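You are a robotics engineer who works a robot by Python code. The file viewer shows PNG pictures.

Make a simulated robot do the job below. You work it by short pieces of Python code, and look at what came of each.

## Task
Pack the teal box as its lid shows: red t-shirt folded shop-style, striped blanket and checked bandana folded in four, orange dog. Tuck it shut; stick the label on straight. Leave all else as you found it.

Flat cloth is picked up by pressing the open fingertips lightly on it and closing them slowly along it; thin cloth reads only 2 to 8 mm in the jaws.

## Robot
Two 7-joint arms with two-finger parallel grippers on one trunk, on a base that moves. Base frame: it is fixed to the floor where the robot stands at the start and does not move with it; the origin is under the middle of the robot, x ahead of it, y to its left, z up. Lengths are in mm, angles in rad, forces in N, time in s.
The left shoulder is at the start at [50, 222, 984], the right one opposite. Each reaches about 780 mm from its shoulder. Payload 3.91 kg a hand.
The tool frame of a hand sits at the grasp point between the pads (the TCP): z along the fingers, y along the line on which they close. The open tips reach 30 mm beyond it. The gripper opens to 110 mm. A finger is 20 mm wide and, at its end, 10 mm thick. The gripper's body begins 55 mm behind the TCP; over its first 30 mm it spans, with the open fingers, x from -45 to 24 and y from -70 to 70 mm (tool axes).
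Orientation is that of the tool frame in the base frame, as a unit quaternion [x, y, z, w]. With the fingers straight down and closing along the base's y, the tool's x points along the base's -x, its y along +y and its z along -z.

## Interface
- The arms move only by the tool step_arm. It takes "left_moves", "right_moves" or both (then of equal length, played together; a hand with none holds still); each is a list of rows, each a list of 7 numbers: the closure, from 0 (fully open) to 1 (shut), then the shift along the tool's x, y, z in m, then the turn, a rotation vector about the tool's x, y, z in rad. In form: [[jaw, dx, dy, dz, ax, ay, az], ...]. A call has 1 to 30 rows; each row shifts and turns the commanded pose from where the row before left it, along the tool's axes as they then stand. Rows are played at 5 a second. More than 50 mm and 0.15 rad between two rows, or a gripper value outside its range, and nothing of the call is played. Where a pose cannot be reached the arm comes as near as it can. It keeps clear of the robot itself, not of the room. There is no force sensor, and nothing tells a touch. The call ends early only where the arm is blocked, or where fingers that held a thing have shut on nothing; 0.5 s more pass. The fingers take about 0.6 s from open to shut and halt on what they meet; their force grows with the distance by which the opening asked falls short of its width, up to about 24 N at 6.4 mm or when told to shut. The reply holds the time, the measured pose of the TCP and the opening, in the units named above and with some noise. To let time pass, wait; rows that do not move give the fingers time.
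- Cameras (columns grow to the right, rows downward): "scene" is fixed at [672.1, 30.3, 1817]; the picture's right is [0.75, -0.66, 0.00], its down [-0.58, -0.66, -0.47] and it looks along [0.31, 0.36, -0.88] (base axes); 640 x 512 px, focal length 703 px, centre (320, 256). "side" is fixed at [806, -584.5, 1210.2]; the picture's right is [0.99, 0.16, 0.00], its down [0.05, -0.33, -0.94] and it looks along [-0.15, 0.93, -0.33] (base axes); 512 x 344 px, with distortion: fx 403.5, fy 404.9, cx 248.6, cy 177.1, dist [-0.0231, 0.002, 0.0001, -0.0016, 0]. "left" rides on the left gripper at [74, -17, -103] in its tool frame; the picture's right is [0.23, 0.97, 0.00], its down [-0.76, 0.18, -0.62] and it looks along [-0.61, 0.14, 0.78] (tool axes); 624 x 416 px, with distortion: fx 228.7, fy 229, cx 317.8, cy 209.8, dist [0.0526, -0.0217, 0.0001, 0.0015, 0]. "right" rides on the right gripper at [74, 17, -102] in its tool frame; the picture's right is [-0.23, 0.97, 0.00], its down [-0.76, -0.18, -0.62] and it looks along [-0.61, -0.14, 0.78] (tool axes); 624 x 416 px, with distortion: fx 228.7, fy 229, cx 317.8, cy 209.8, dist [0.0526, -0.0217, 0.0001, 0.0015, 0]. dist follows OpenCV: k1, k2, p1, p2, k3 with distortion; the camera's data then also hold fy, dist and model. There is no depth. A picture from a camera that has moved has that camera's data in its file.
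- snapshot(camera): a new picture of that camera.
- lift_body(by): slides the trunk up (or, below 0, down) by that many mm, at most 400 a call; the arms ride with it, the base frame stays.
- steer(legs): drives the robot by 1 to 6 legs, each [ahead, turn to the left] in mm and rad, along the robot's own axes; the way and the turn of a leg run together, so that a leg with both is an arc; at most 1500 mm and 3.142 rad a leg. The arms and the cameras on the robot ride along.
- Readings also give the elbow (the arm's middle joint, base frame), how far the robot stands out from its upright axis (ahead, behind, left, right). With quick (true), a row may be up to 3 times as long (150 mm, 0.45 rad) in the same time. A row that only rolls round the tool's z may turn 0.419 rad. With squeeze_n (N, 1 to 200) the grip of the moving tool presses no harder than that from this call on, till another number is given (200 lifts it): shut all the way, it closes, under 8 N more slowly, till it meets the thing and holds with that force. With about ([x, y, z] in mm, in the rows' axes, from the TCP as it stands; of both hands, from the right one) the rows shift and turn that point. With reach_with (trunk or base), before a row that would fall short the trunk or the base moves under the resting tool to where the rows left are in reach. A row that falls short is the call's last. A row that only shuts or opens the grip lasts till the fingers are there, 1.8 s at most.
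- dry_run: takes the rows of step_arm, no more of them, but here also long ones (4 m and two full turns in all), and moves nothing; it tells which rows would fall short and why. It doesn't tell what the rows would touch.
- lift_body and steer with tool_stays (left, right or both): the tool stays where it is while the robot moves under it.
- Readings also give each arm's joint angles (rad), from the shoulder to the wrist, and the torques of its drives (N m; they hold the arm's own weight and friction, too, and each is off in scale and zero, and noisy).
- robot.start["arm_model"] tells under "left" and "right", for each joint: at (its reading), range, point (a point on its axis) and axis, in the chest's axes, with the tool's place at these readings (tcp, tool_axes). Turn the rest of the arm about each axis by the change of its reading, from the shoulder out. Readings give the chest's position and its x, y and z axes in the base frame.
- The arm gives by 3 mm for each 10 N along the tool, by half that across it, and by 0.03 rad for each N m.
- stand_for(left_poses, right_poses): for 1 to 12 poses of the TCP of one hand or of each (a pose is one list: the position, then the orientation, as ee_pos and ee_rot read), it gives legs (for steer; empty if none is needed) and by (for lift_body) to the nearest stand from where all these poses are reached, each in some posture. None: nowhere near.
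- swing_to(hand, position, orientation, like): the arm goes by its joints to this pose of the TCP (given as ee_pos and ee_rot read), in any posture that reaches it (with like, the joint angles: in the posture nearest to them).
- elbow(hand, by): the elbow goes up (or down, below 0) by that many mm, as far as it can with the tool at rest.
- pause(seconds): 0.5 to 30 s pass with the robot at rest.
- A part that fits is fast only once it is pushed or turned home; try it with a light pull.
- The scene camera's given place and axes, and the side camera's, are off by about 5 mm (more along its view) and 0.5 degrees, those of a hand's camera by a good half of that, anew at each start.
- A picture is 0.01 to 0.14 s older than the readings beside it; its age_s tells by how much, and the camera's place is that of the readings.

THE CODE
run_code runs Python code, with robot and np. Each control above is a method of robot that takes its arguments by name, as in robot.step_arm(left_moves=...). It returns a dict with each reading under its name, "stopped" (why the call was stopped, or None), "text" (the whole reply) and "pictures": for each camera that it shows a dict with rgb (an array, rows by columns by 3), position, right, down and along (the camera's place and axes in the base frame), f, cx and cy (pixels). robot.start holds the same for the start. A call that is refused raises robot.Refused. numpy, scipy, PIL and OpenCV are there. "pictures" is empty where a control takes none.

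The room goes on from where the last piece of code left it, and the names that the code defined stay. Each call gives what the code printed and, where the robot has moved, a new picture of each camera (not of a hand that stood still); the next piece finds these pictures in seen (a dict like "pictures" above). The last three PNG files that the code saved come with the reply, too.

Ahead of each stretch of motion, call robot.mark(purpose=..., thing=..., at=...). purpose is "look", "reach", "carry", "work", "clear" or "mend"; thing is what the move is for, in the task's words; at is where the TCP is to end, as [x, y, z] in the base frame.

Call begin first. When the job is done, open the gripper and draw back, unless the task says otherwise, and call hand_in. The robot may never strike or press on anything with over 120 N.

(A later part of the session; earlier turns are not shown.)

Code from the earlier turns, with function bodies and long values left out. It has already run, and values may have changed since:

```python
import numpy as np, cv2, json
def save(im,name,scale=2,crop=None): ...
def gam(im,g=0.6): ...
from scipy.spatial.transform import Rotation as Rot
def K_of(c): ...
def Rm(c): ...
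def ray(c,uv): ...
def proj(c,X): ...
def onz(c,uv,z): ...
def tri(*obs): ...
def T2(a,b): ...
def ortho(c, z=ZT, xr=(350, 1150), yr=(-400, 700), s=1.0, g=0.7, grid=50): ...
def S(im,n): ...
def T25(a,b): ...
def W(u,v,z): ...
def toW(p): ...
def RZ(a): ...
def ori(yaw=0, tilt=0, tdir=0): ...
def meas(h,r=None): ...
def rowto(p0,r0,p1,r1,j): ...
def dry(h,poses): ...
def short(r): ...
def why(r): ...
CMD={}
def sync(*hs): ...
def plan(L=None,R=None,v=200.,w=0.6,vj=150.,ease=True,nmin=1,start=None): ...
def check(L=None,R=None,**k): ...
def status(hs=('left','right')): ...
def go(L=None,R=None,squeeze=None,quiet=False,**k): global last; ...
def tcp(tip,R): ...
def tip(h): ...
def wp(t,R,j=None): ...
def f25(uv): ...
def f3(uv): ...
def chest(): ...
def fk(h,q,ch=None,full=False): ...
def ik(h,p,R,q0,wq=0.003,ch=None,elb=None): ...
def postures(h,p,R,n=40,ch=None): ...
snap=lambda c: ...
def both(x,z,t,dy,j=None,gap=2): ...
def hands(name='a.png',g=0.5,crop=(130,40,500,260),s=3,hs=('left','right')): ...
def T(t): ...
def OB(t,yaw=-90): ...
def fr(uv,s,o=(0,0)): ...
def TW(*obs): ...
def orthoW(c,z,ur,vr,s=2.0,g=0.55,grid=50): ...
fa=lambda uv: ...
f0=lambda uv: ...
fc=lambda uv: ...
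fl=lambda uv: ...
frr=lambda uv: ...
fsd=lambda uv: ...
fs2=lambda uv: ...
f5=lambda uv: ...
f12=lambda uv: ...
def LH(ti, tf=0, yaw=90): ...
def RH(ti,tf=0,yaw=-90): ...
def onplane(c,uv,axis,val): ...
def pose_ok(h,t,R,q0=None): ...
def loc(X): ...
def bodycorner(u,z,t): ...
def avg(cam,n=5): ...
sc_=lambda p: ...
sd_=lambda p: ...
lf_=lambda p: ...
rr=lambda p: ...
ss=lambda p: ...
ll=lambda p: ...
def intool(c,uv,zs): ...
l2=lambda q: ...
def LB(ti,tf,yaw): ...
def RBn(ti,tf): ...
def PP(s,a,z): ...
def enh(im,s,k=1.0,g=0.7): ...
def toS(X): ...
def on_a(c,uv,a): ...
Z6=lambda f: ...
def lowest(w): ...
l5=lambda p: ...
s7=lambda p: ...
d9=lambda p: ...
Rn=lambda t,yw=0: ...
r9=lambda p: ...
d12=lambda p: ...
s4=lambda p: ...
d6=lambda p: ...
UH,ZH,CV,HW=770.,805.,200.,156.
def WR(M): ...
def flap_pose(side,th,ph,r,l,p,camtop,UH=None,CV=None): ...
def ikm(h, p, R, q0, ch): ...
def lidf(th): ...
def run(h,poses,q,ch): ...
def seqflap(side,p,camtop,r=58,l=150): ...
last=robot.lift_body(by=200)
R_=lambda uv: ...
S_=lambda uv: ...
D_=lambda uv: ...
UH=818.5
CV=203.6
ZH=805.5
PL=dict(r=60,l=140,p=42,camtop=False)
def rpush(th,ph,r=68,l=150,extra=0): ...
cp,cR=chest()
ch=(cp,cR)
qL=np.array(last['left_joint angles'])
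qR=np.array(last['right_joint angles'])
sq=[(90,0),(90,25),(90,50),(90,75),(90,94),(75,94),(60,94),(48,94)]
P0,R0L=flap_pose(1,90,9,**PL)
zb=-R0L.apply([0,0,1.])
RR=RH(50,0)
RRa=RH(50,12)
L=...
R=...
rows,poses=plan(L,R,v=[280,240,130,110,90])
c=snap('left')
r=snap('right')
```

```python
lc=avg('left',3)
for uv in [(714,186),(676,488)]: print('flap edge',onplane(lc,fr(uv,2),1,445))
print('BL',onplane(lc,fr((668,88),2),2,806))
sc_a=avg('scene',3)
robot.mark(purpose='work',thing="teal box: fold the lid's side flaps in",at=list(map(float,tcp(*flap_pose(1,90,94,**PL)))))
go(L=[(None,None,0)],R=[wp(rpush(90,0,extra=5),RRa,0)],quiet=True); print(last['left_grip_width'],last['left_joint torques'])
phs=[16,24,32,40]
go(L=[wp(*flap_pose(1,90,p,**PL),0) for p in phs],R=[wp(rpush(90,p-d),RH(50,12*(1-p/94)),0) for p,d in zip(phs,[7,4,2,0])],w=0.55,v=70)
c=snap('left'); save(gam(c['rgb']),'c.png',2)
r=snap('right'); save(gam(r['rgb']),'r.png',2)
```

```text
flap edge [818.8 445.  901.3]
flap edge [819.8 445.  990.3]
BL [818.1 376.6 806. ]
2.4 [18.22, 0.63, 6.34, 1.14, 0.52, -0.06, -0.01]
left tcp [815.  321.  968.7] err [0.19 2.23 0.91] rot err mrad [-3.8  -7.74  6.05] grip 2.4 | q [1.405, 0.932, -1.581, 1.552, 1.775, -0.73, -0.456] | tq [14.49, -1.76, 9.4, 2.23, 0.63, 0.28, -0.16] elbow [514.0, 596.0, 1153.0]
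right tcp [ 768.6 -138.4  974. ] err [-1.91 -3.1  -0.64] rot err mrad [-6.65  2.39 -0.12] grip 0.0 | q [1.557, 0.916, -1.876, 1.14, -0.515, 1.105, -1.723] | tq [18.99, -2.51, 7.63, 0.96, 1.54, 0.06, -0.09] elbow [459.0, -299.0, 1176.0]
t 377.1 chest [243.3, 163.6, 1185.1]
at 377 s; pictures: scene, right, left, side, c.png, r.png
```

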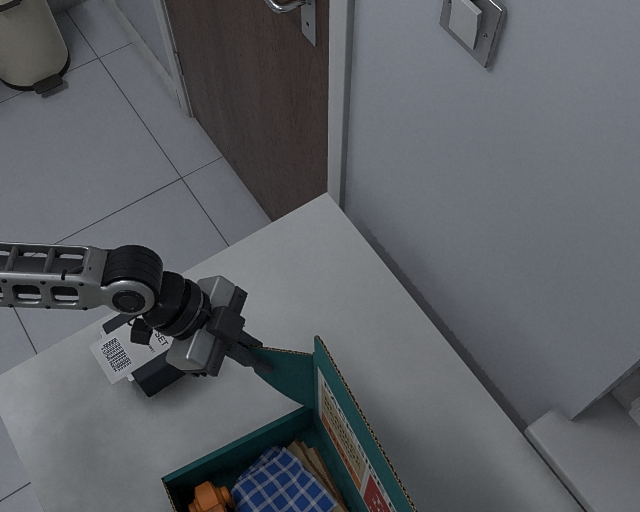

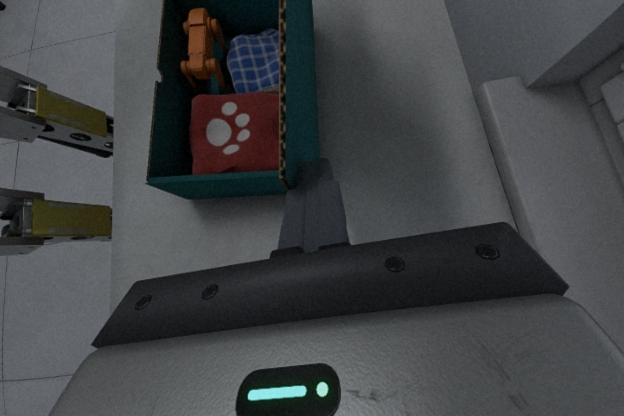

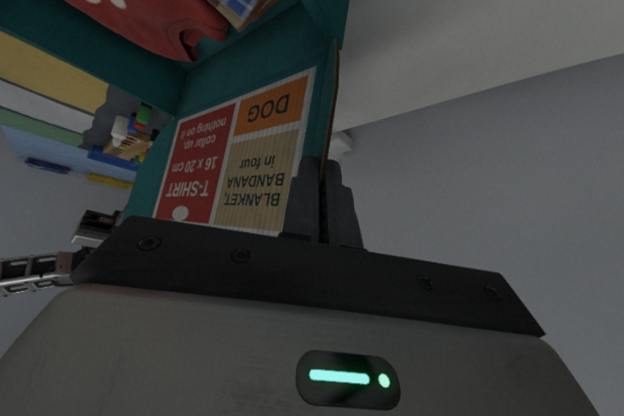

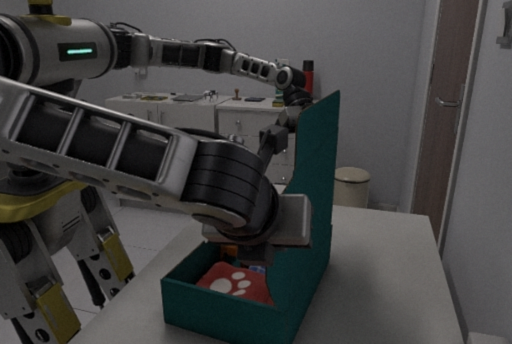

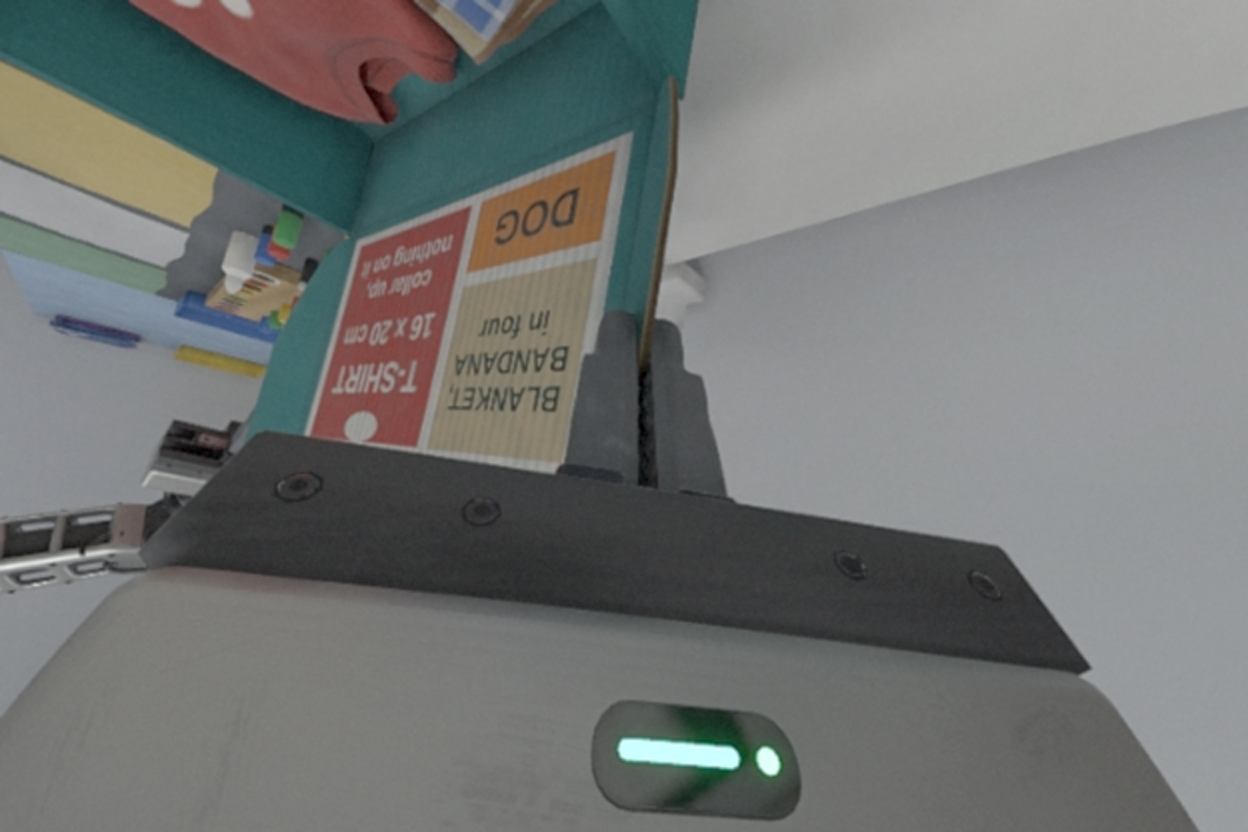

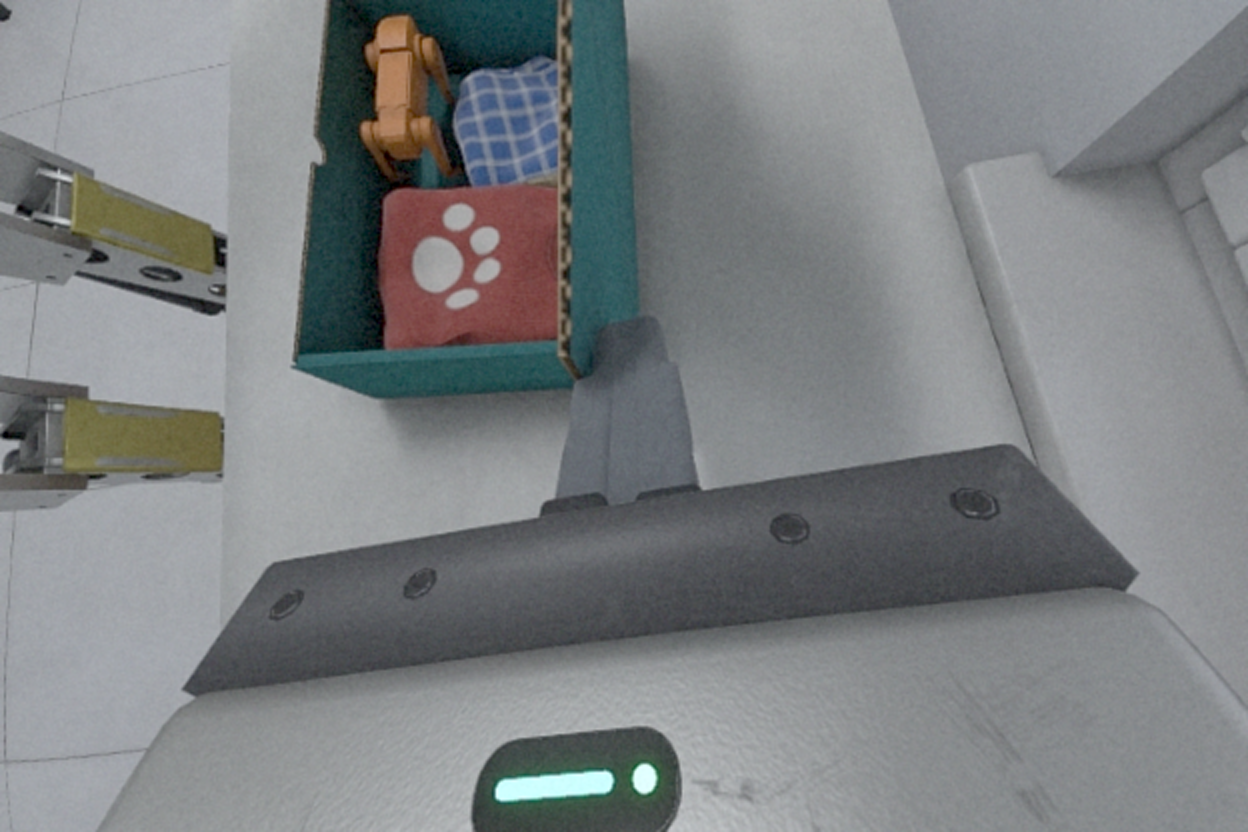

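```python
r2=avg('right',5); sc=avg('scene',5); sd=avg('side',5); lc2=avg('left',4)
save(enh(r2['rgb'][0:220,120:360],5),'r.png',1)
save(enh(sc['rgb'][290:512,140:450],4),'a.png',1)
save(enh(sd['rgb'][70:344,140:390],4),'b.png',1)
```

```text
at 377 s; pictures: r.png, a.png, b.png
```

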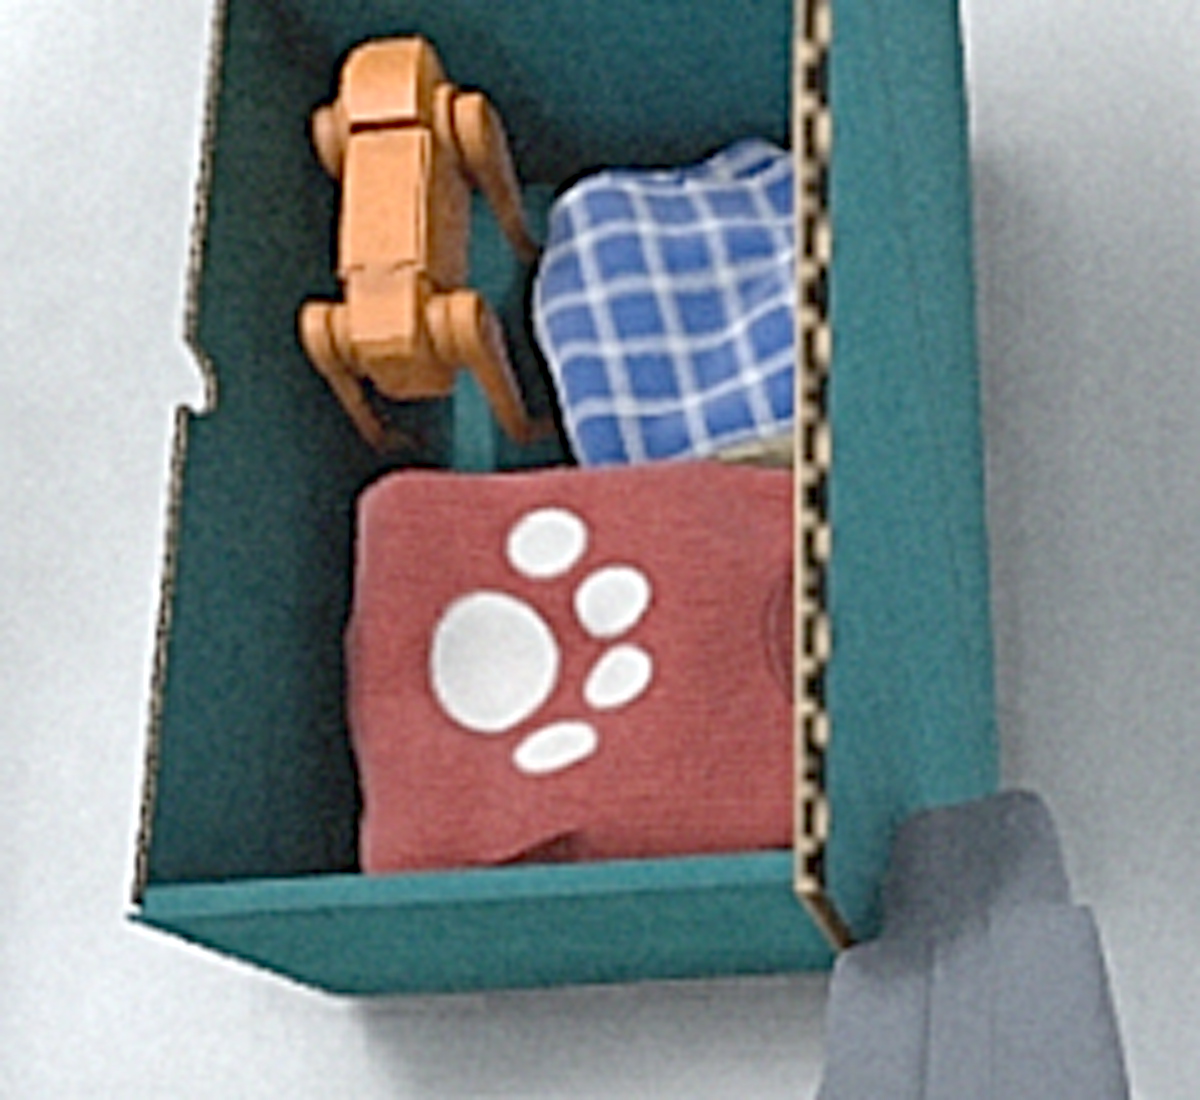

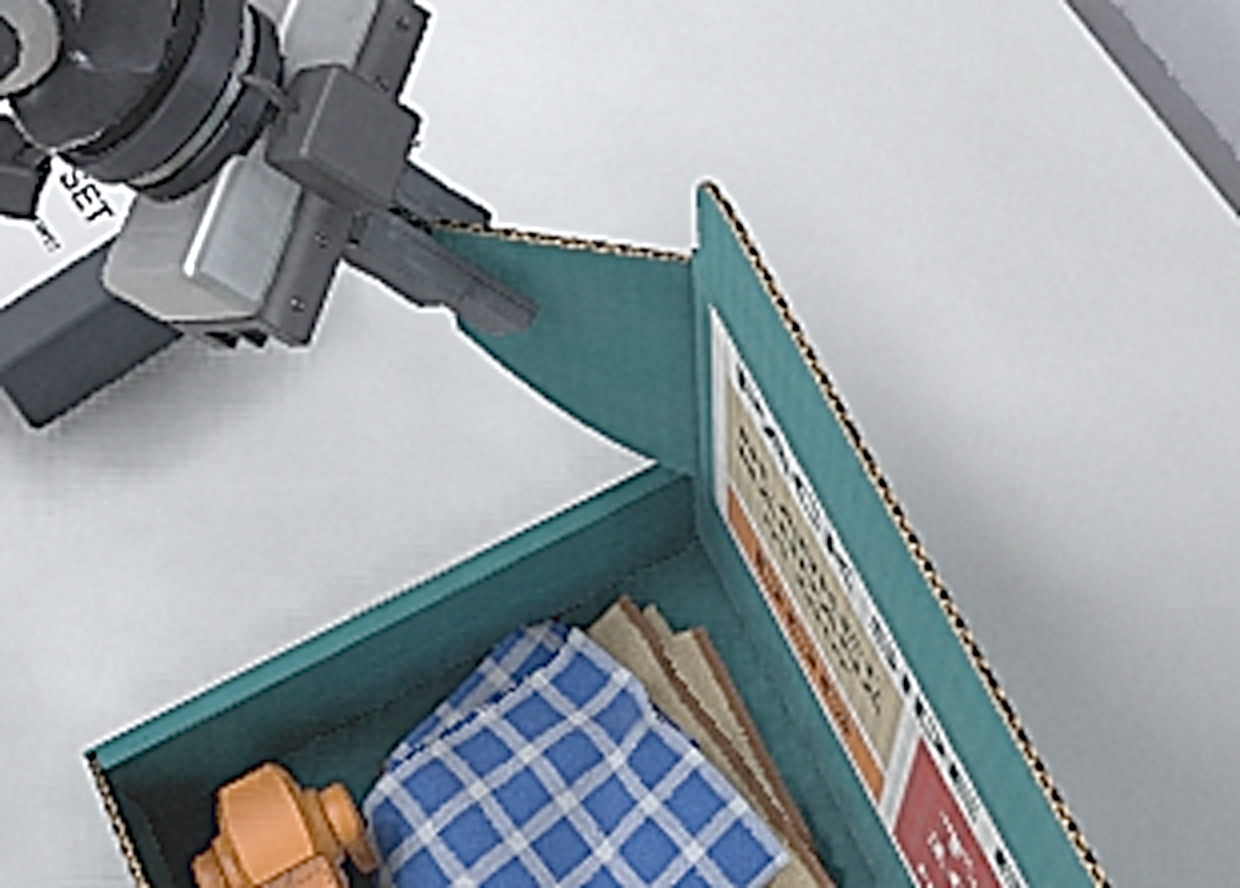

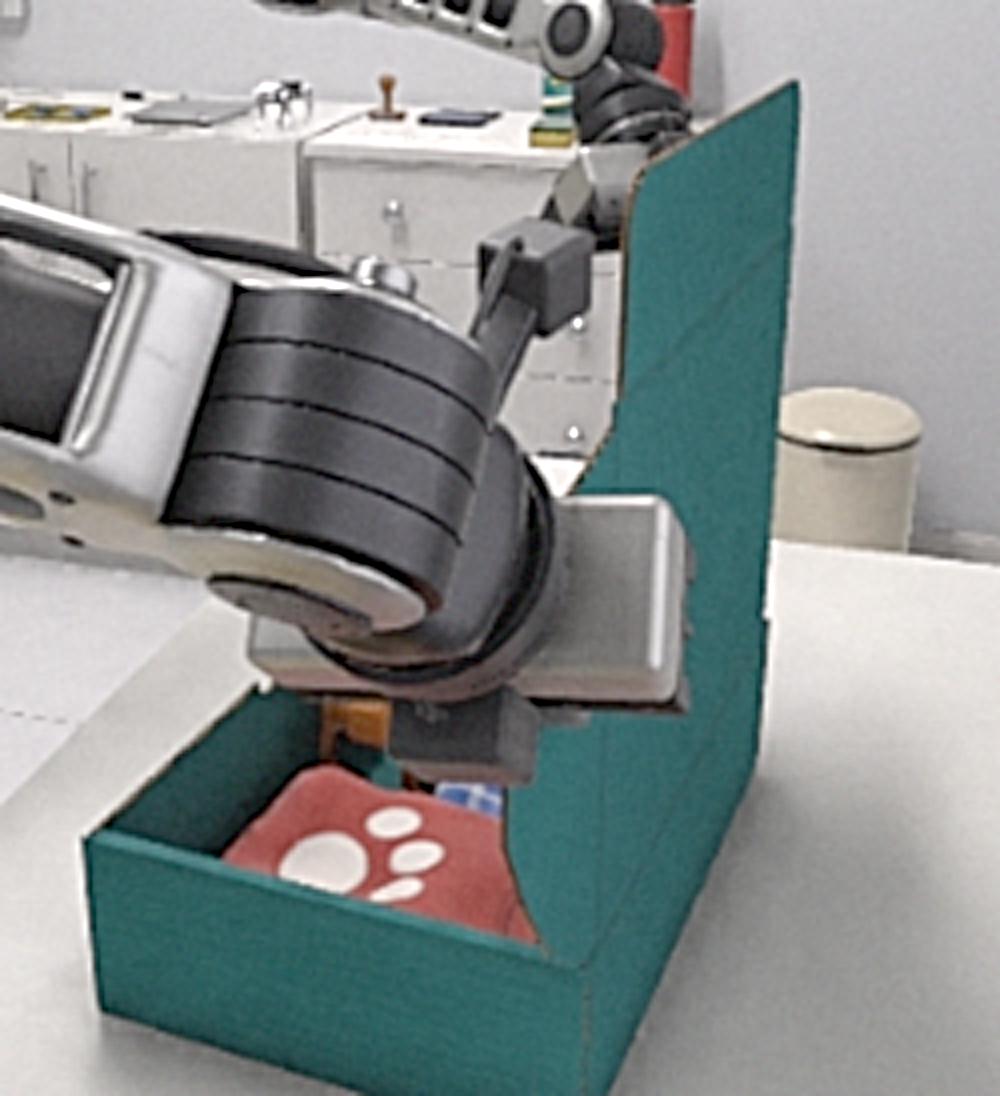

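```python
oR=(120,0); oS=(140,290); oD=(140,70)
a=onplane(r2,fr((130,917),5,oR),2,805); b=onplane(r2,fr((795,884),5,oR),2,805); f1=onplane(r2,fr((137,900),5,oR),2,806); f2=onplane(r2,fr((220,2),5,oR),2,806)
print('FR',a,'R wall',b,'ang',np.degrees(np.arctan2(b[1]-a[1],b[0]-a[0])),'front',f1,f2,np.degrees(np.arctan2(-(f2[0]-f1[0]),f2[1]-f1[1])))
a=onplane(sc,fr((87,755),4,oS),2,806); b=onplane(sc,fr((655,463),4,oS),2,806); print('FL',a,b,np.degrees(np.arctan2(b[1]-a[1],b[0]-a[0])))
a=onplane(sc,fr((708,185),4,oS),2,1112); b=onplane(sc,fr((1100,885),4,oS),2,1112); print('ff top',a,b,np.degrees(np.arctan2(-(a[0]-b[0]),a[1]-b[1])))
print('crease top L',onplane(sc,fr((692,260),4,oS),2,1027))
c1=onplane(r2,fr((808,888),5,oR),2,999.5); print('R flap corner',c1)
c2=onplane(r2,fr((813,2),5,oR),2,1020); print('R flap edge (z 1020)',c2, onplane(r2,fr((813,2),5,oR),2,1015))
print('side FR',onplane(sd,fr((85,838),4,oD),2,805.5),'BR',onplane(sd,fr((585,968),4,oD),2,805.5),'ff R',onplane(sd,fr((622,400),4,oD),2,1033))
print(toW(tip('right')),toW(tip('left')))
```

```text
FR [545.7  65.9 805. ] R wall [728.7  45.5 805. ] ang -6.360809153984787 front [548.4  70.1 806. ] [577.7 373.2 806. ] -5.5214988421558955
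FL [586.  399.6 806. ] [807.4 376.2 806. ] -6.033253006200716
ff top [ 817.   353.3 1112. ] [ 795.5  152.8 1112. ] -6.12054854113484
crease top L [ 818.5  364.7 1027. ]
R flap corner [765.6 -31.4 999.5]
R flap edge (z 1020) [ 778.8   37.7 1020. ] [ 778.5   44.5 1015. ]
side FR [550.6  63.2 805.5] BR [779.7  39.7 805.5] ff R [ 782.4   54.3 1033. ]
[782.31 -15.53 954.69] [780.11 407.82 946.55]
at 377 s; pictures: none, as the robot has not moved
```

```python
class Bx:
    def __init__(s,u,v,yaw): s.o=np.array([u,v,0.]); s.yaw=yaw; s.M=Rot.from_euler('z',yaw,degrees=True).as_matrix()
    def P(s,p): return W(*(s.o+s.M@np.array(p,float)))
    def R(s,M): return WR(s.M@M)
    def to(s,p): return s.M.T@(toW(p)-s.o)
    def fromW(s,p): return np.round(s.M.T@(np.array(p,float)-s.o),1)
    def turn(s,R): return Rot.from_euler('z',s.yaw,degrees=True)*R
def fpose(B,side,th,ph,r,l,p,camtop,n=0):
    """B: frame with its origin on this flap's crease at the hinge"""
    el,nin=lidf(th); ph,p=np.radians([ph,p]); er=np.cos(ph)*np.array([0,side,0])+np.sin(ph)*nin
    no=-np.cos(ph)*nin+np.sin(ph)*np.array([0,side,0])
    z=-(np.sin(p)*er+np.cos(p)*el); x=(-np.cos(p)*er+np.sin(p)*el)*(1 if camtop else -1)
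    return B.P(np.array([0,0,ZH])+l*el+r*er+n*no),B.R(np.array([x,np.cross(z,x),z]).T)
BL=Bx(818.5,359.6,-6.1); BR=Bx(785.6,51.,-6.1)
print(fpose(BL,1,90,46.1,**PL)[0]-flap_pose(1,90,40,**PL)[0])
cp,cR=chest(); ch=(cp,cR); qL=np.array(last['left_joint angles']); qR=np.array(last['right_joint angles'])
for p in (20,28,35,42):
    sq=[(90,0),(90,25),(90,50),(90,75),(90,94),(90,110),(90,125),(90,140)]
    ms,e,qs=run('right',[fpose(BR,-1,a,b,60,140,p,True) for a,b in sq],qR,ch); print(p,e,ms,qs[4],qs[6])
sq=[(90,50),(90,75),(90,94),(90,110),(90,94),(75,94),(60,94),(48,94),(40,94)]
print(run('left',[fpose(BL,1,a,b,**PL) for a,b in sq],qL,ch)[:2])
```

```text
[0. 0. 0.]
20 0.0 [(0.6, 3), (0.55, 3), (0.48, 3), (0.51, 3), (0.57, 3), (0.61, 3), (0.59, 6), (0.5, 6)] [ 1.82  0.65 -1.99  1.85 -1.82  1.21  1.5 ] [ 1.75  0.42 -1.92  1.61 -1.74  1.42  1.99]
28 0.0 [(0.65, 3), (0.6, 3), (0.53, 3), (0.5, 4), (0.55, 4), (0.52, 6), (0.49, 6), (0.47, 6)] [ 1.69  0.69 -1.87  1.96 -2.07  1.32  1.61] [ 1.71  0.39 -1.9   1.67 -1.9   1.52  2.09]
35 0.0 [(0.67, 3), (0.62, 3), (0.53, 4), (0.42, 4), (0.48, 4), (0.47, 6), (0.46, 6), (0.47, 6)] [ 1.55  0.72 -1.76  2.04 -2.29  1.43  1.67] [ 1.73  0.34 -1.97  1.7  -1.98  1.55  2.19]
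42 0.0 [(0.68, 3), (0.62, 3), (0.47, 4), (0.35, 4), (0.42, 4), (0.45, 6), (0.46, 6), (0.41, 6)] [ 1.72  0.66 -2.02  2.1  -2.4   1.36  1.89] [ 1.79  0.25 -2.09  1.72 -2.    1.55  2.31]
([(0.9, 4), (0.63, 4), (0.58, 4), (0.5, 6), (0.58, 4), (0.39, 4), (0.4, 4), (0.55, 4), (0.72, 4)], 0.0)
at 377 s; pictures: none, as the robot has not moved
```

```python
PR=dict(r=60,l=145,p=32,camtop=True)
Pp,Rp=fpose(BR,-1,90,2,**PR); zb=-Rp.apply([0,0,1.])
t0=tip('right'); R0r=CMD['right'][1]
pre=Pp+62*zb+(BR.P([0,-8,0])-BR.P([0,0,0]))
print(toW(Pp),toW(pre))
R=[wp(W(792,-36,970),R0r,0),wp(W(790,-54,988),BR.turn(RH(42,3)),6),wp(pre,Rp,40)]
robot.mark(purpose='mend',thing="teal box: pinch the right side flap instead of pushing it",at=list(map(float,tcp(Pp,Rp))))
if check(R=R,v=110,vj=70): go(R=R,v=110,vj=70)
r2=avg('right',4); sc=avg('scene',4); sd=avg('side',4)
save(gam(r2['rgb']),'r.png',2)
save(enh(sc['rgb'][290:512,140:450],4),'a.png',1)
```

```text
[777.15  -8.4  950.5 ] [ 771.67  -48.88 1003.08]
dry 7 rows: every row is in reach
right tcp [ 753.5 -163.4 1028.6] err [-1.22 -0.33  0.08] rot err mrad [-3.2  -0.87 -3.09] grip 40.0 | q [1.887, 0.942, -2.077, 1.302, -0.792, 1.155, -1.237] | tq [18.11, -1.45, 6.63, -1.27, 0.55, -0.22, -0.17] elbow [445.0, -304.0, 1238.0]
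t 379.3 chest [243.1, 163.7, 1188.0]
at 379 s; pictures: scene, right, side, r.png, a.png
```

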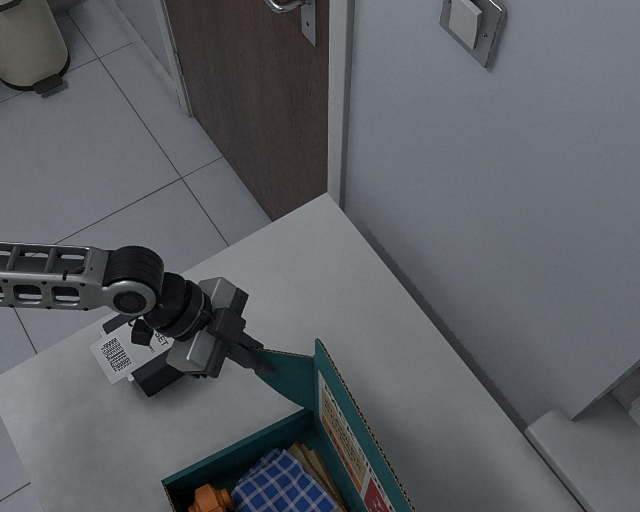

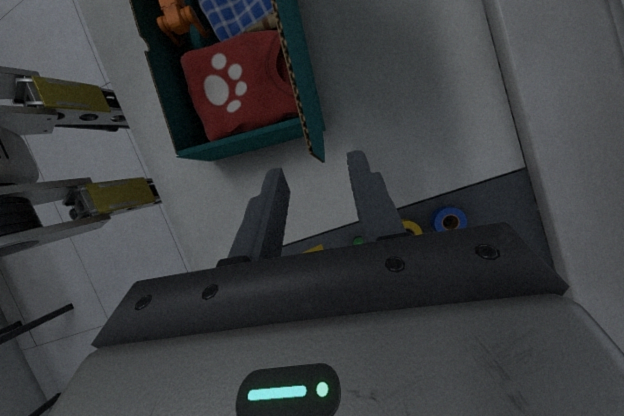

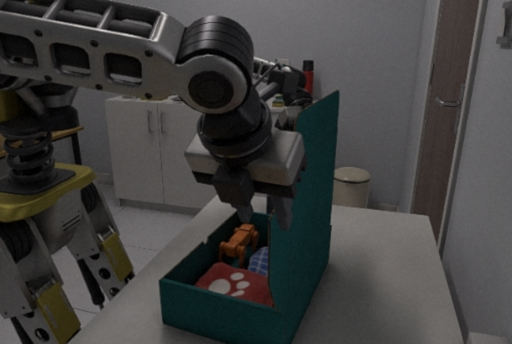

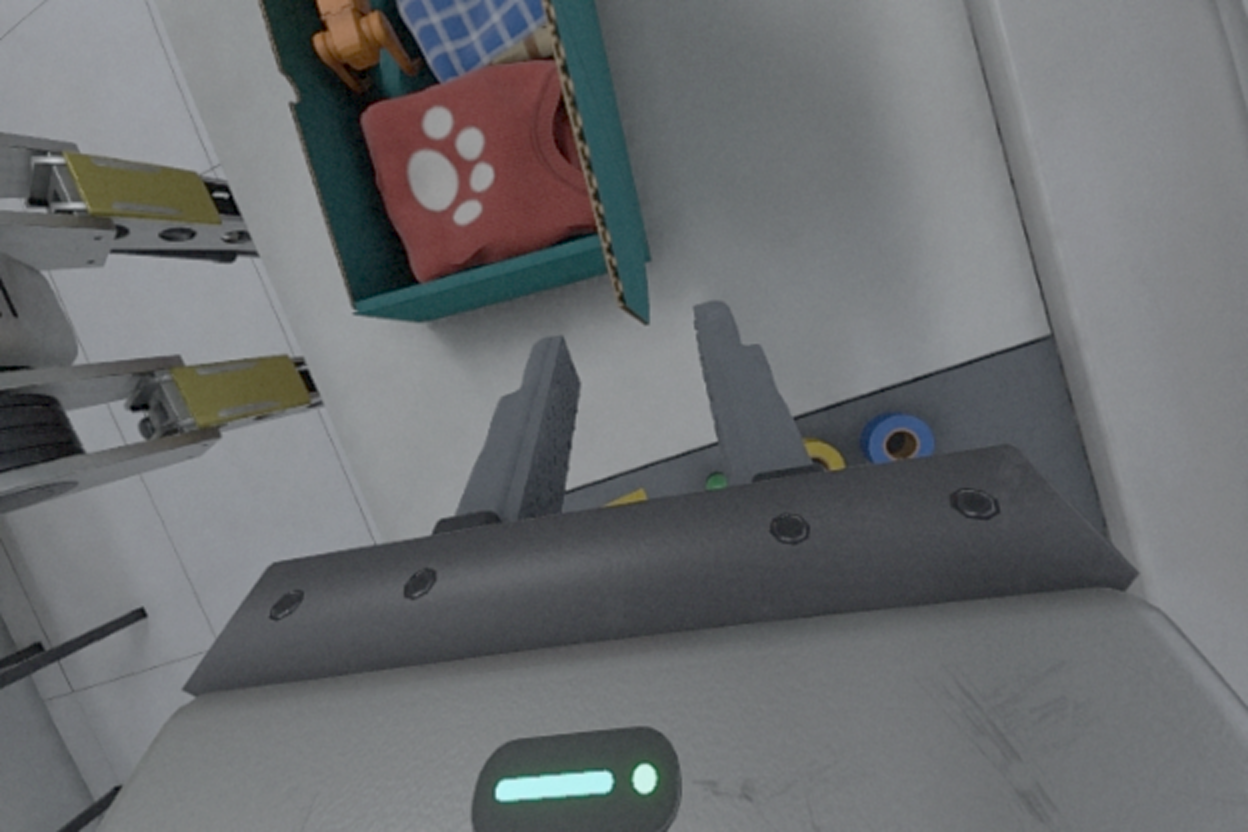

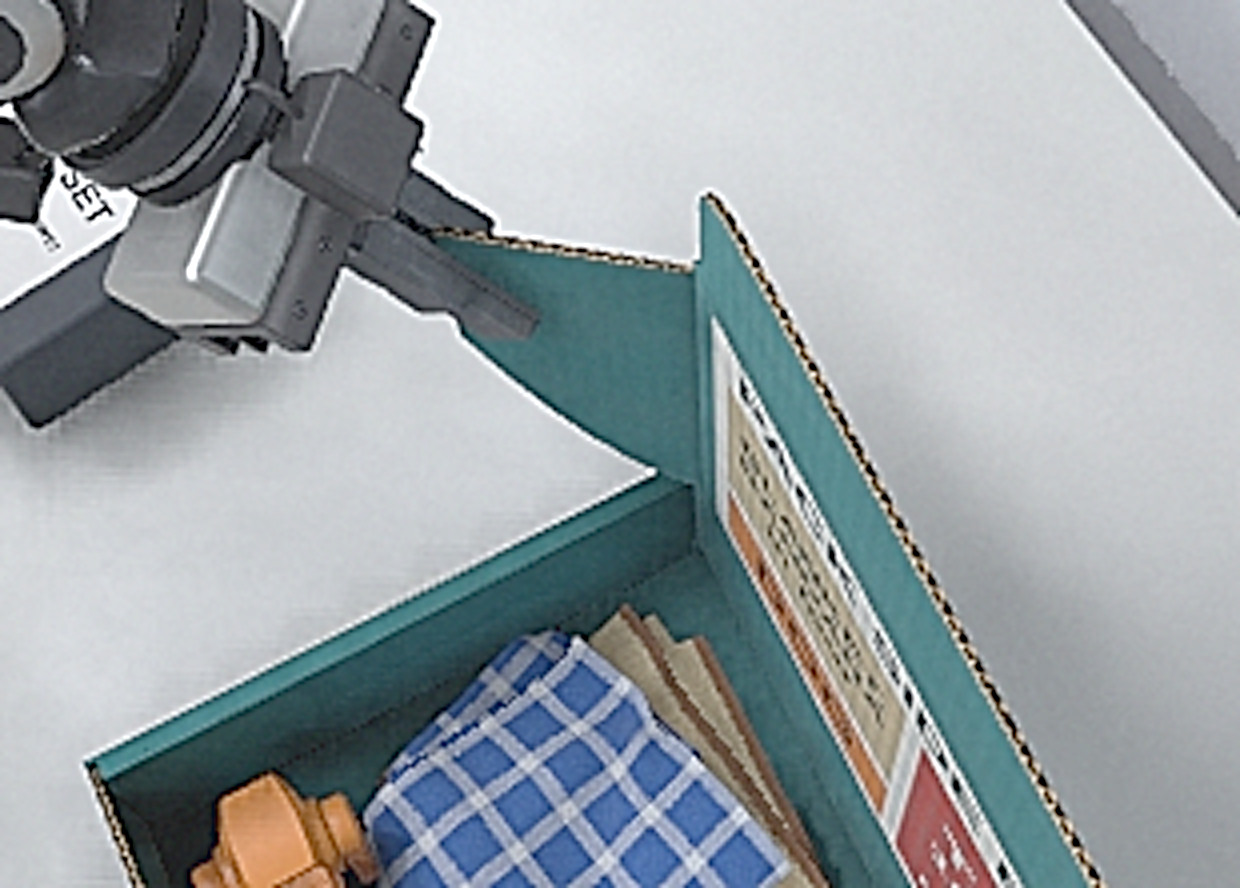

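```python
save(enh(r2['rgb'][0:180,120:360],5),'r.png',1)
a=onplane(sc,fr((85,763),4,oS),2,806); b=onplane(sc,fr((655,471),4,oS),2,806); print('FL',a,b,np.degrees(np.arctan2(b[1]-a[1],b[0]-a[0])))
a=onplane(sc,fr((709,195),4,oS),2,1112); b=onplane(sc,fr((1095,885),4,oS),2,1112); print('ff top',a,b,np.degrees(np.arctan2(-(a[0]-b[0]),a[1]-b[1])))
print('crease top L',onplane(sc,fr((694,270),4,oS),2,1027))
print('FR',onplane(r2,fr((354,314),2),2,805),'wall',onplane(r2,fr((600,245),2),2,805),'front',onplane(r2,fr((261,2),2),2,806))
print('corner',onplane(r2,fr((622,305),2),2,999.5),'low corner',onplane(r2,fr((646,323),2),2,906),'edge',onplane(r2,fr((549,2),2),2,1022))
print(toW(tip('left')))
```

```text
FL [584.2 397.6 806. ] [805.8 373.7 806. ] -6.155669484959842
ff top [ 815.6  350.7 1112. ] [ 794.5  153.5 1112. ] -6.107296324741794
crease top L [ 817.2  361.7 1027. ]
FR [545.1  63.6 805. ] wall [750.  43. 805.] front [570.2 293.7 806. ]
corner [770.7 -34.8 999.5] low corner [770.3 -32.9 906. ] edge [ 780.5   41.  1022. ]
[779.38 405.25 946.64]
at 379 s; pictures: r.png
```

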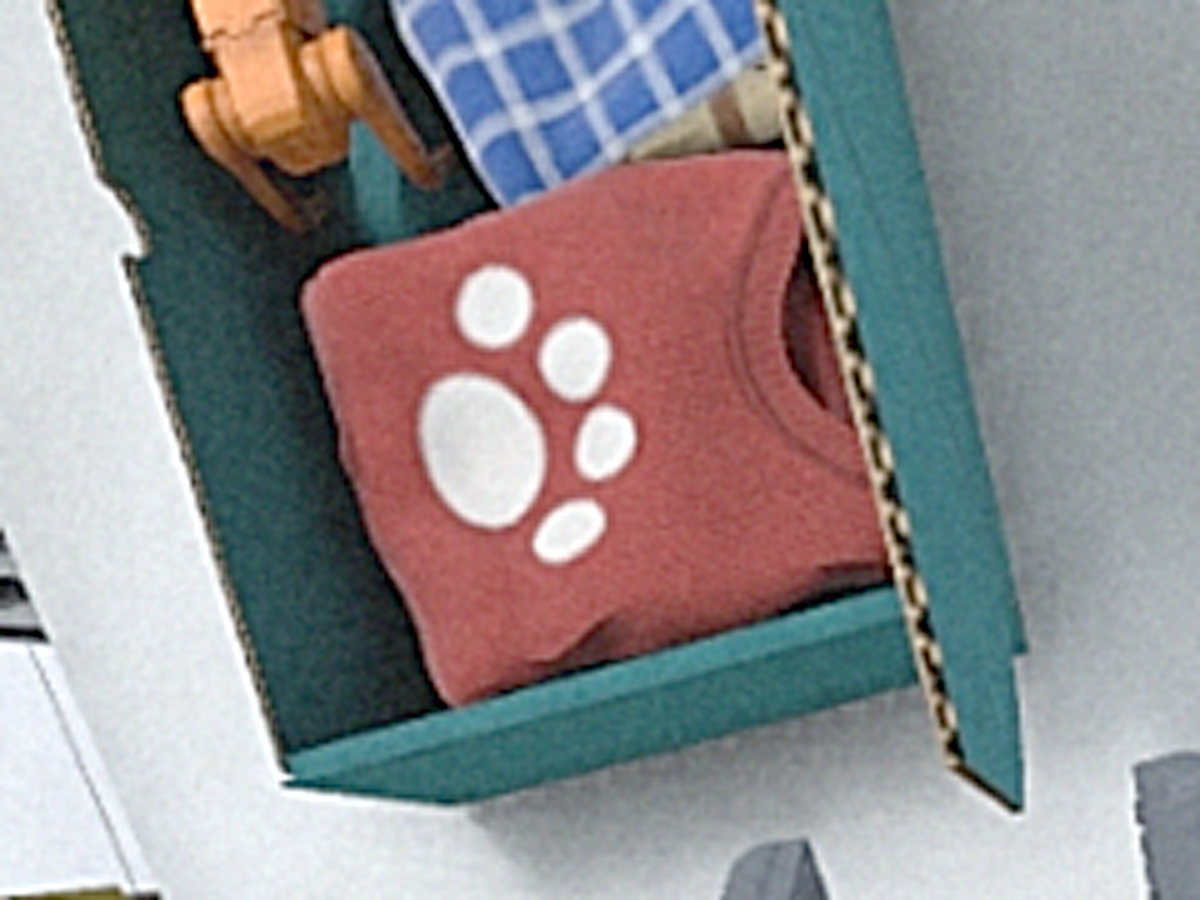

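```python
BR=Bx(782.8,49.5,-6.1)
Pp,Rp=fpose(BR,-1,90,2,**PR)
go(R=[wp(Pp+30*zb,Rp,34),wp(Pp,Rp,22)],v=110,quiet=True)
go(R=[(None,None,0)],quiet=True); print('grip',last['right_grip_width'])
robot.mark(purpose='work',thing="teal box: fold the lid's side flaps in",at=list(map(float,tcp(*fpose(BR,-1,90,94,**PR)))))
fs=np.linspace(0,1,9)[1:]
L=[wp(*fpose(BL,1,90,46.1+f*(94-46.1),**PL),0) for f in fs]; R=[wp(*fpose(BR,-1,90,2+f*92,**PR),0) for f in fs]
if 1<last['right_grip_width']<6 and check(L=L,R=R,w=0.6): go(L=L,R=R,w=0.6)
c=snap('left'); save(gam(c['rgb']),'c.png',2)
r=snap('right'); save(gam(r['rgb']),'r.png',2)
```

```text
grip 2.7
dry 15 rows: every row is in reach
left tcp [779.1 265.  969. ] err [0.12 0.48 1.21] rot err mrad [-0.36 -8.2   2.78] grip 2.4 | q [1.443, 0.74, -1.674, 1.934, 0.693, -1.161, 1.319] | tq [12.12, -0.79, 7.52, 1.83, -0.23, 0.1, -0.1] elbow [551.0, 552.0, 1153.0]
right tcp [708.3 -29.3 976. ] err [-1.98 -0.5   0.06] rot err mrad [ 0.28 -3.7  -3.74] grip 2.7 | q [1.798, 0.679, -2.005, 2.03, -2.128, 1.274, 1.738] | tq [17.86, -0.4, 7.25, 0.04, -0.73, -0.3, -0.14] elbow [505.0, -250.0, 1231.0]
t 385.0 chest [243.1, 163.7, 1184.5]
at 385 s; pictures: scene, right, left, side, c.png, r.png
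```

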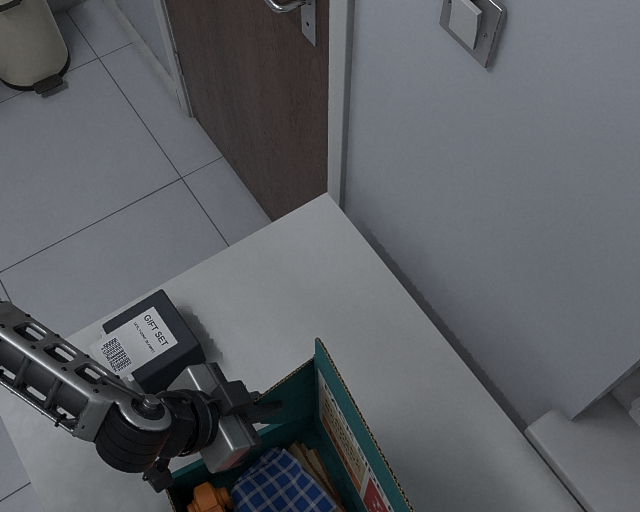

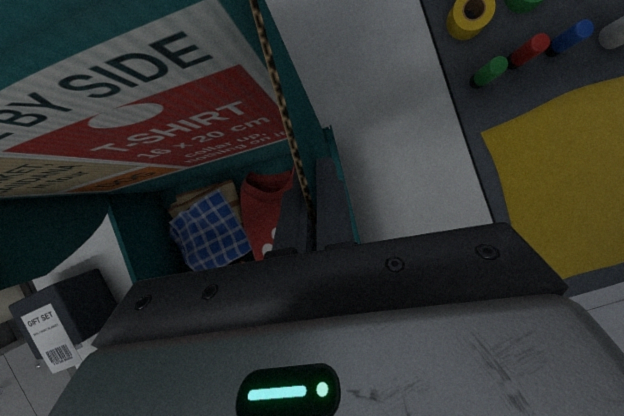

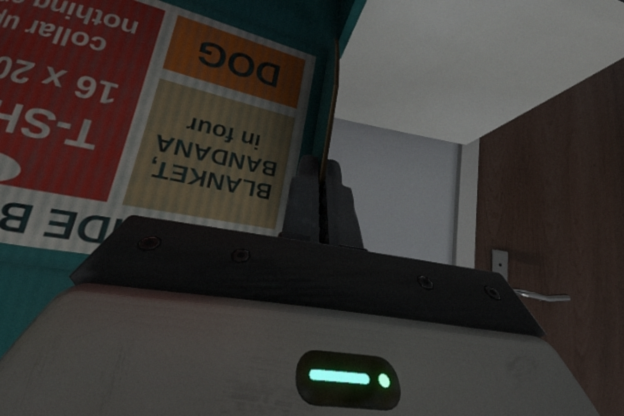

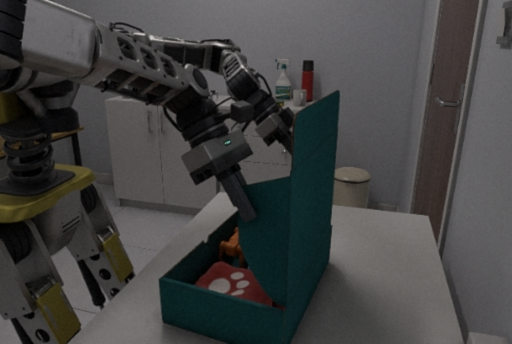

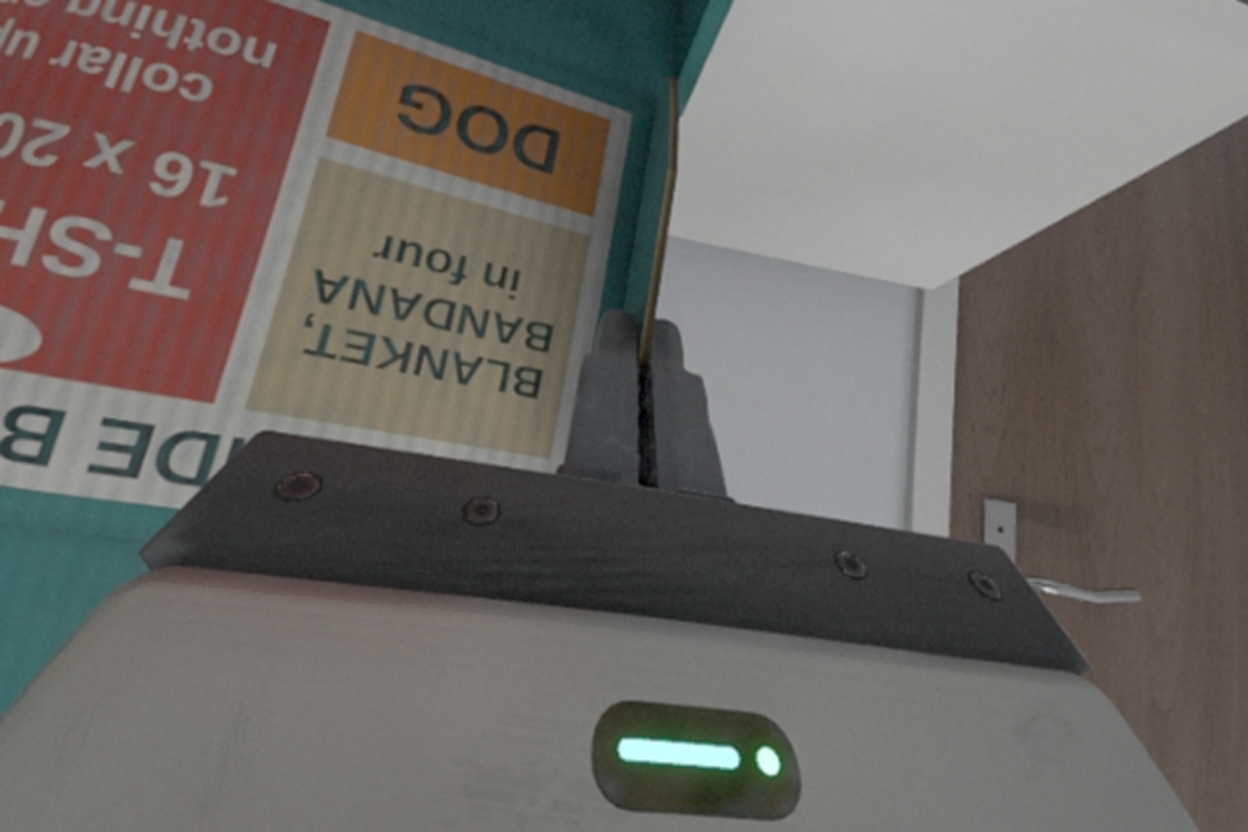

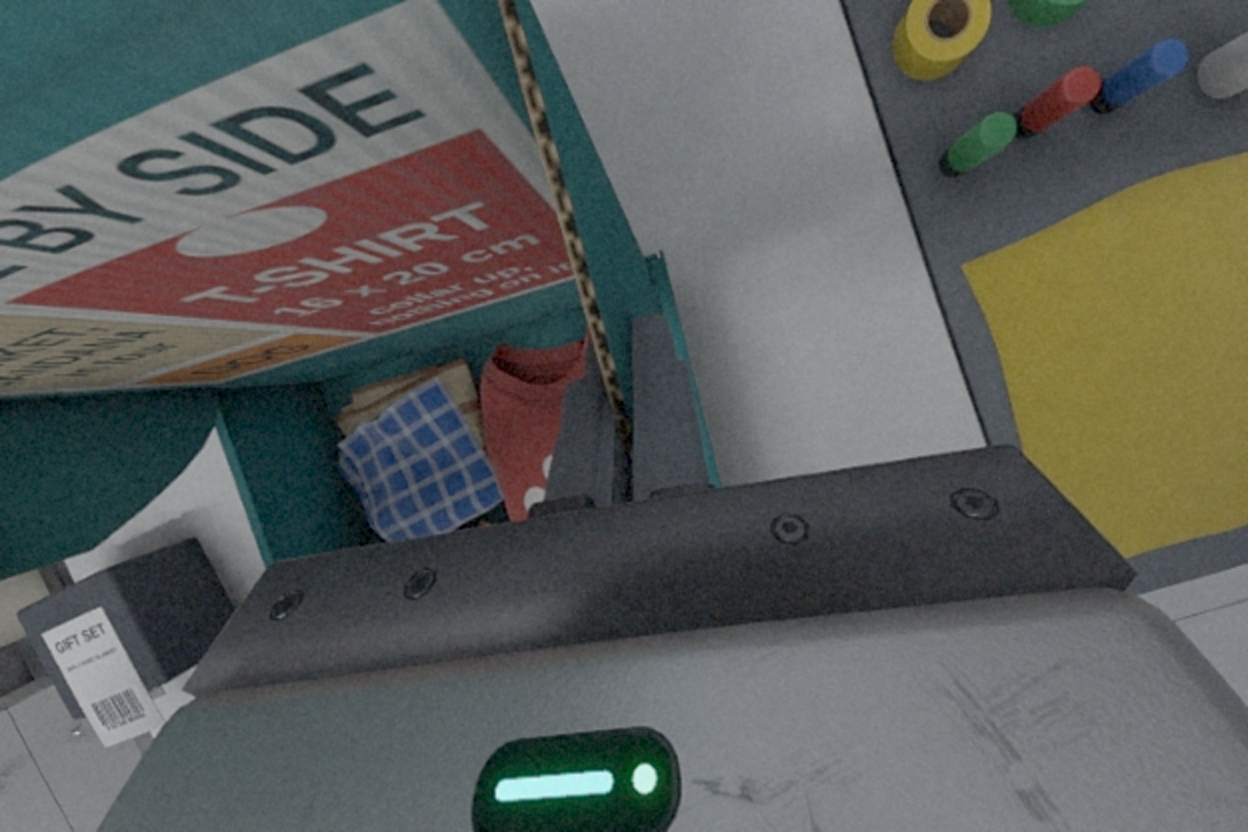

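```python
r3=avg('right',3)
go(R=[(None,None,50)],quiet=True)
r4=avg('right',3); sd=avg('side',3)
save(gam(r4['rgb']),'r.png',2)
for c,uv in ((r3,(625,445)),(r3,(508,2))):
    print(BR.fromW(onplane(c,fr(uv,2),2,1000 if uv[1]>100 else 1024)))
```

```text
[ -84.8    5.2 1000. ]
[  -8.7   -0.1 1024. ]
at 386 s; pictures: scene, right, side, r.png
```

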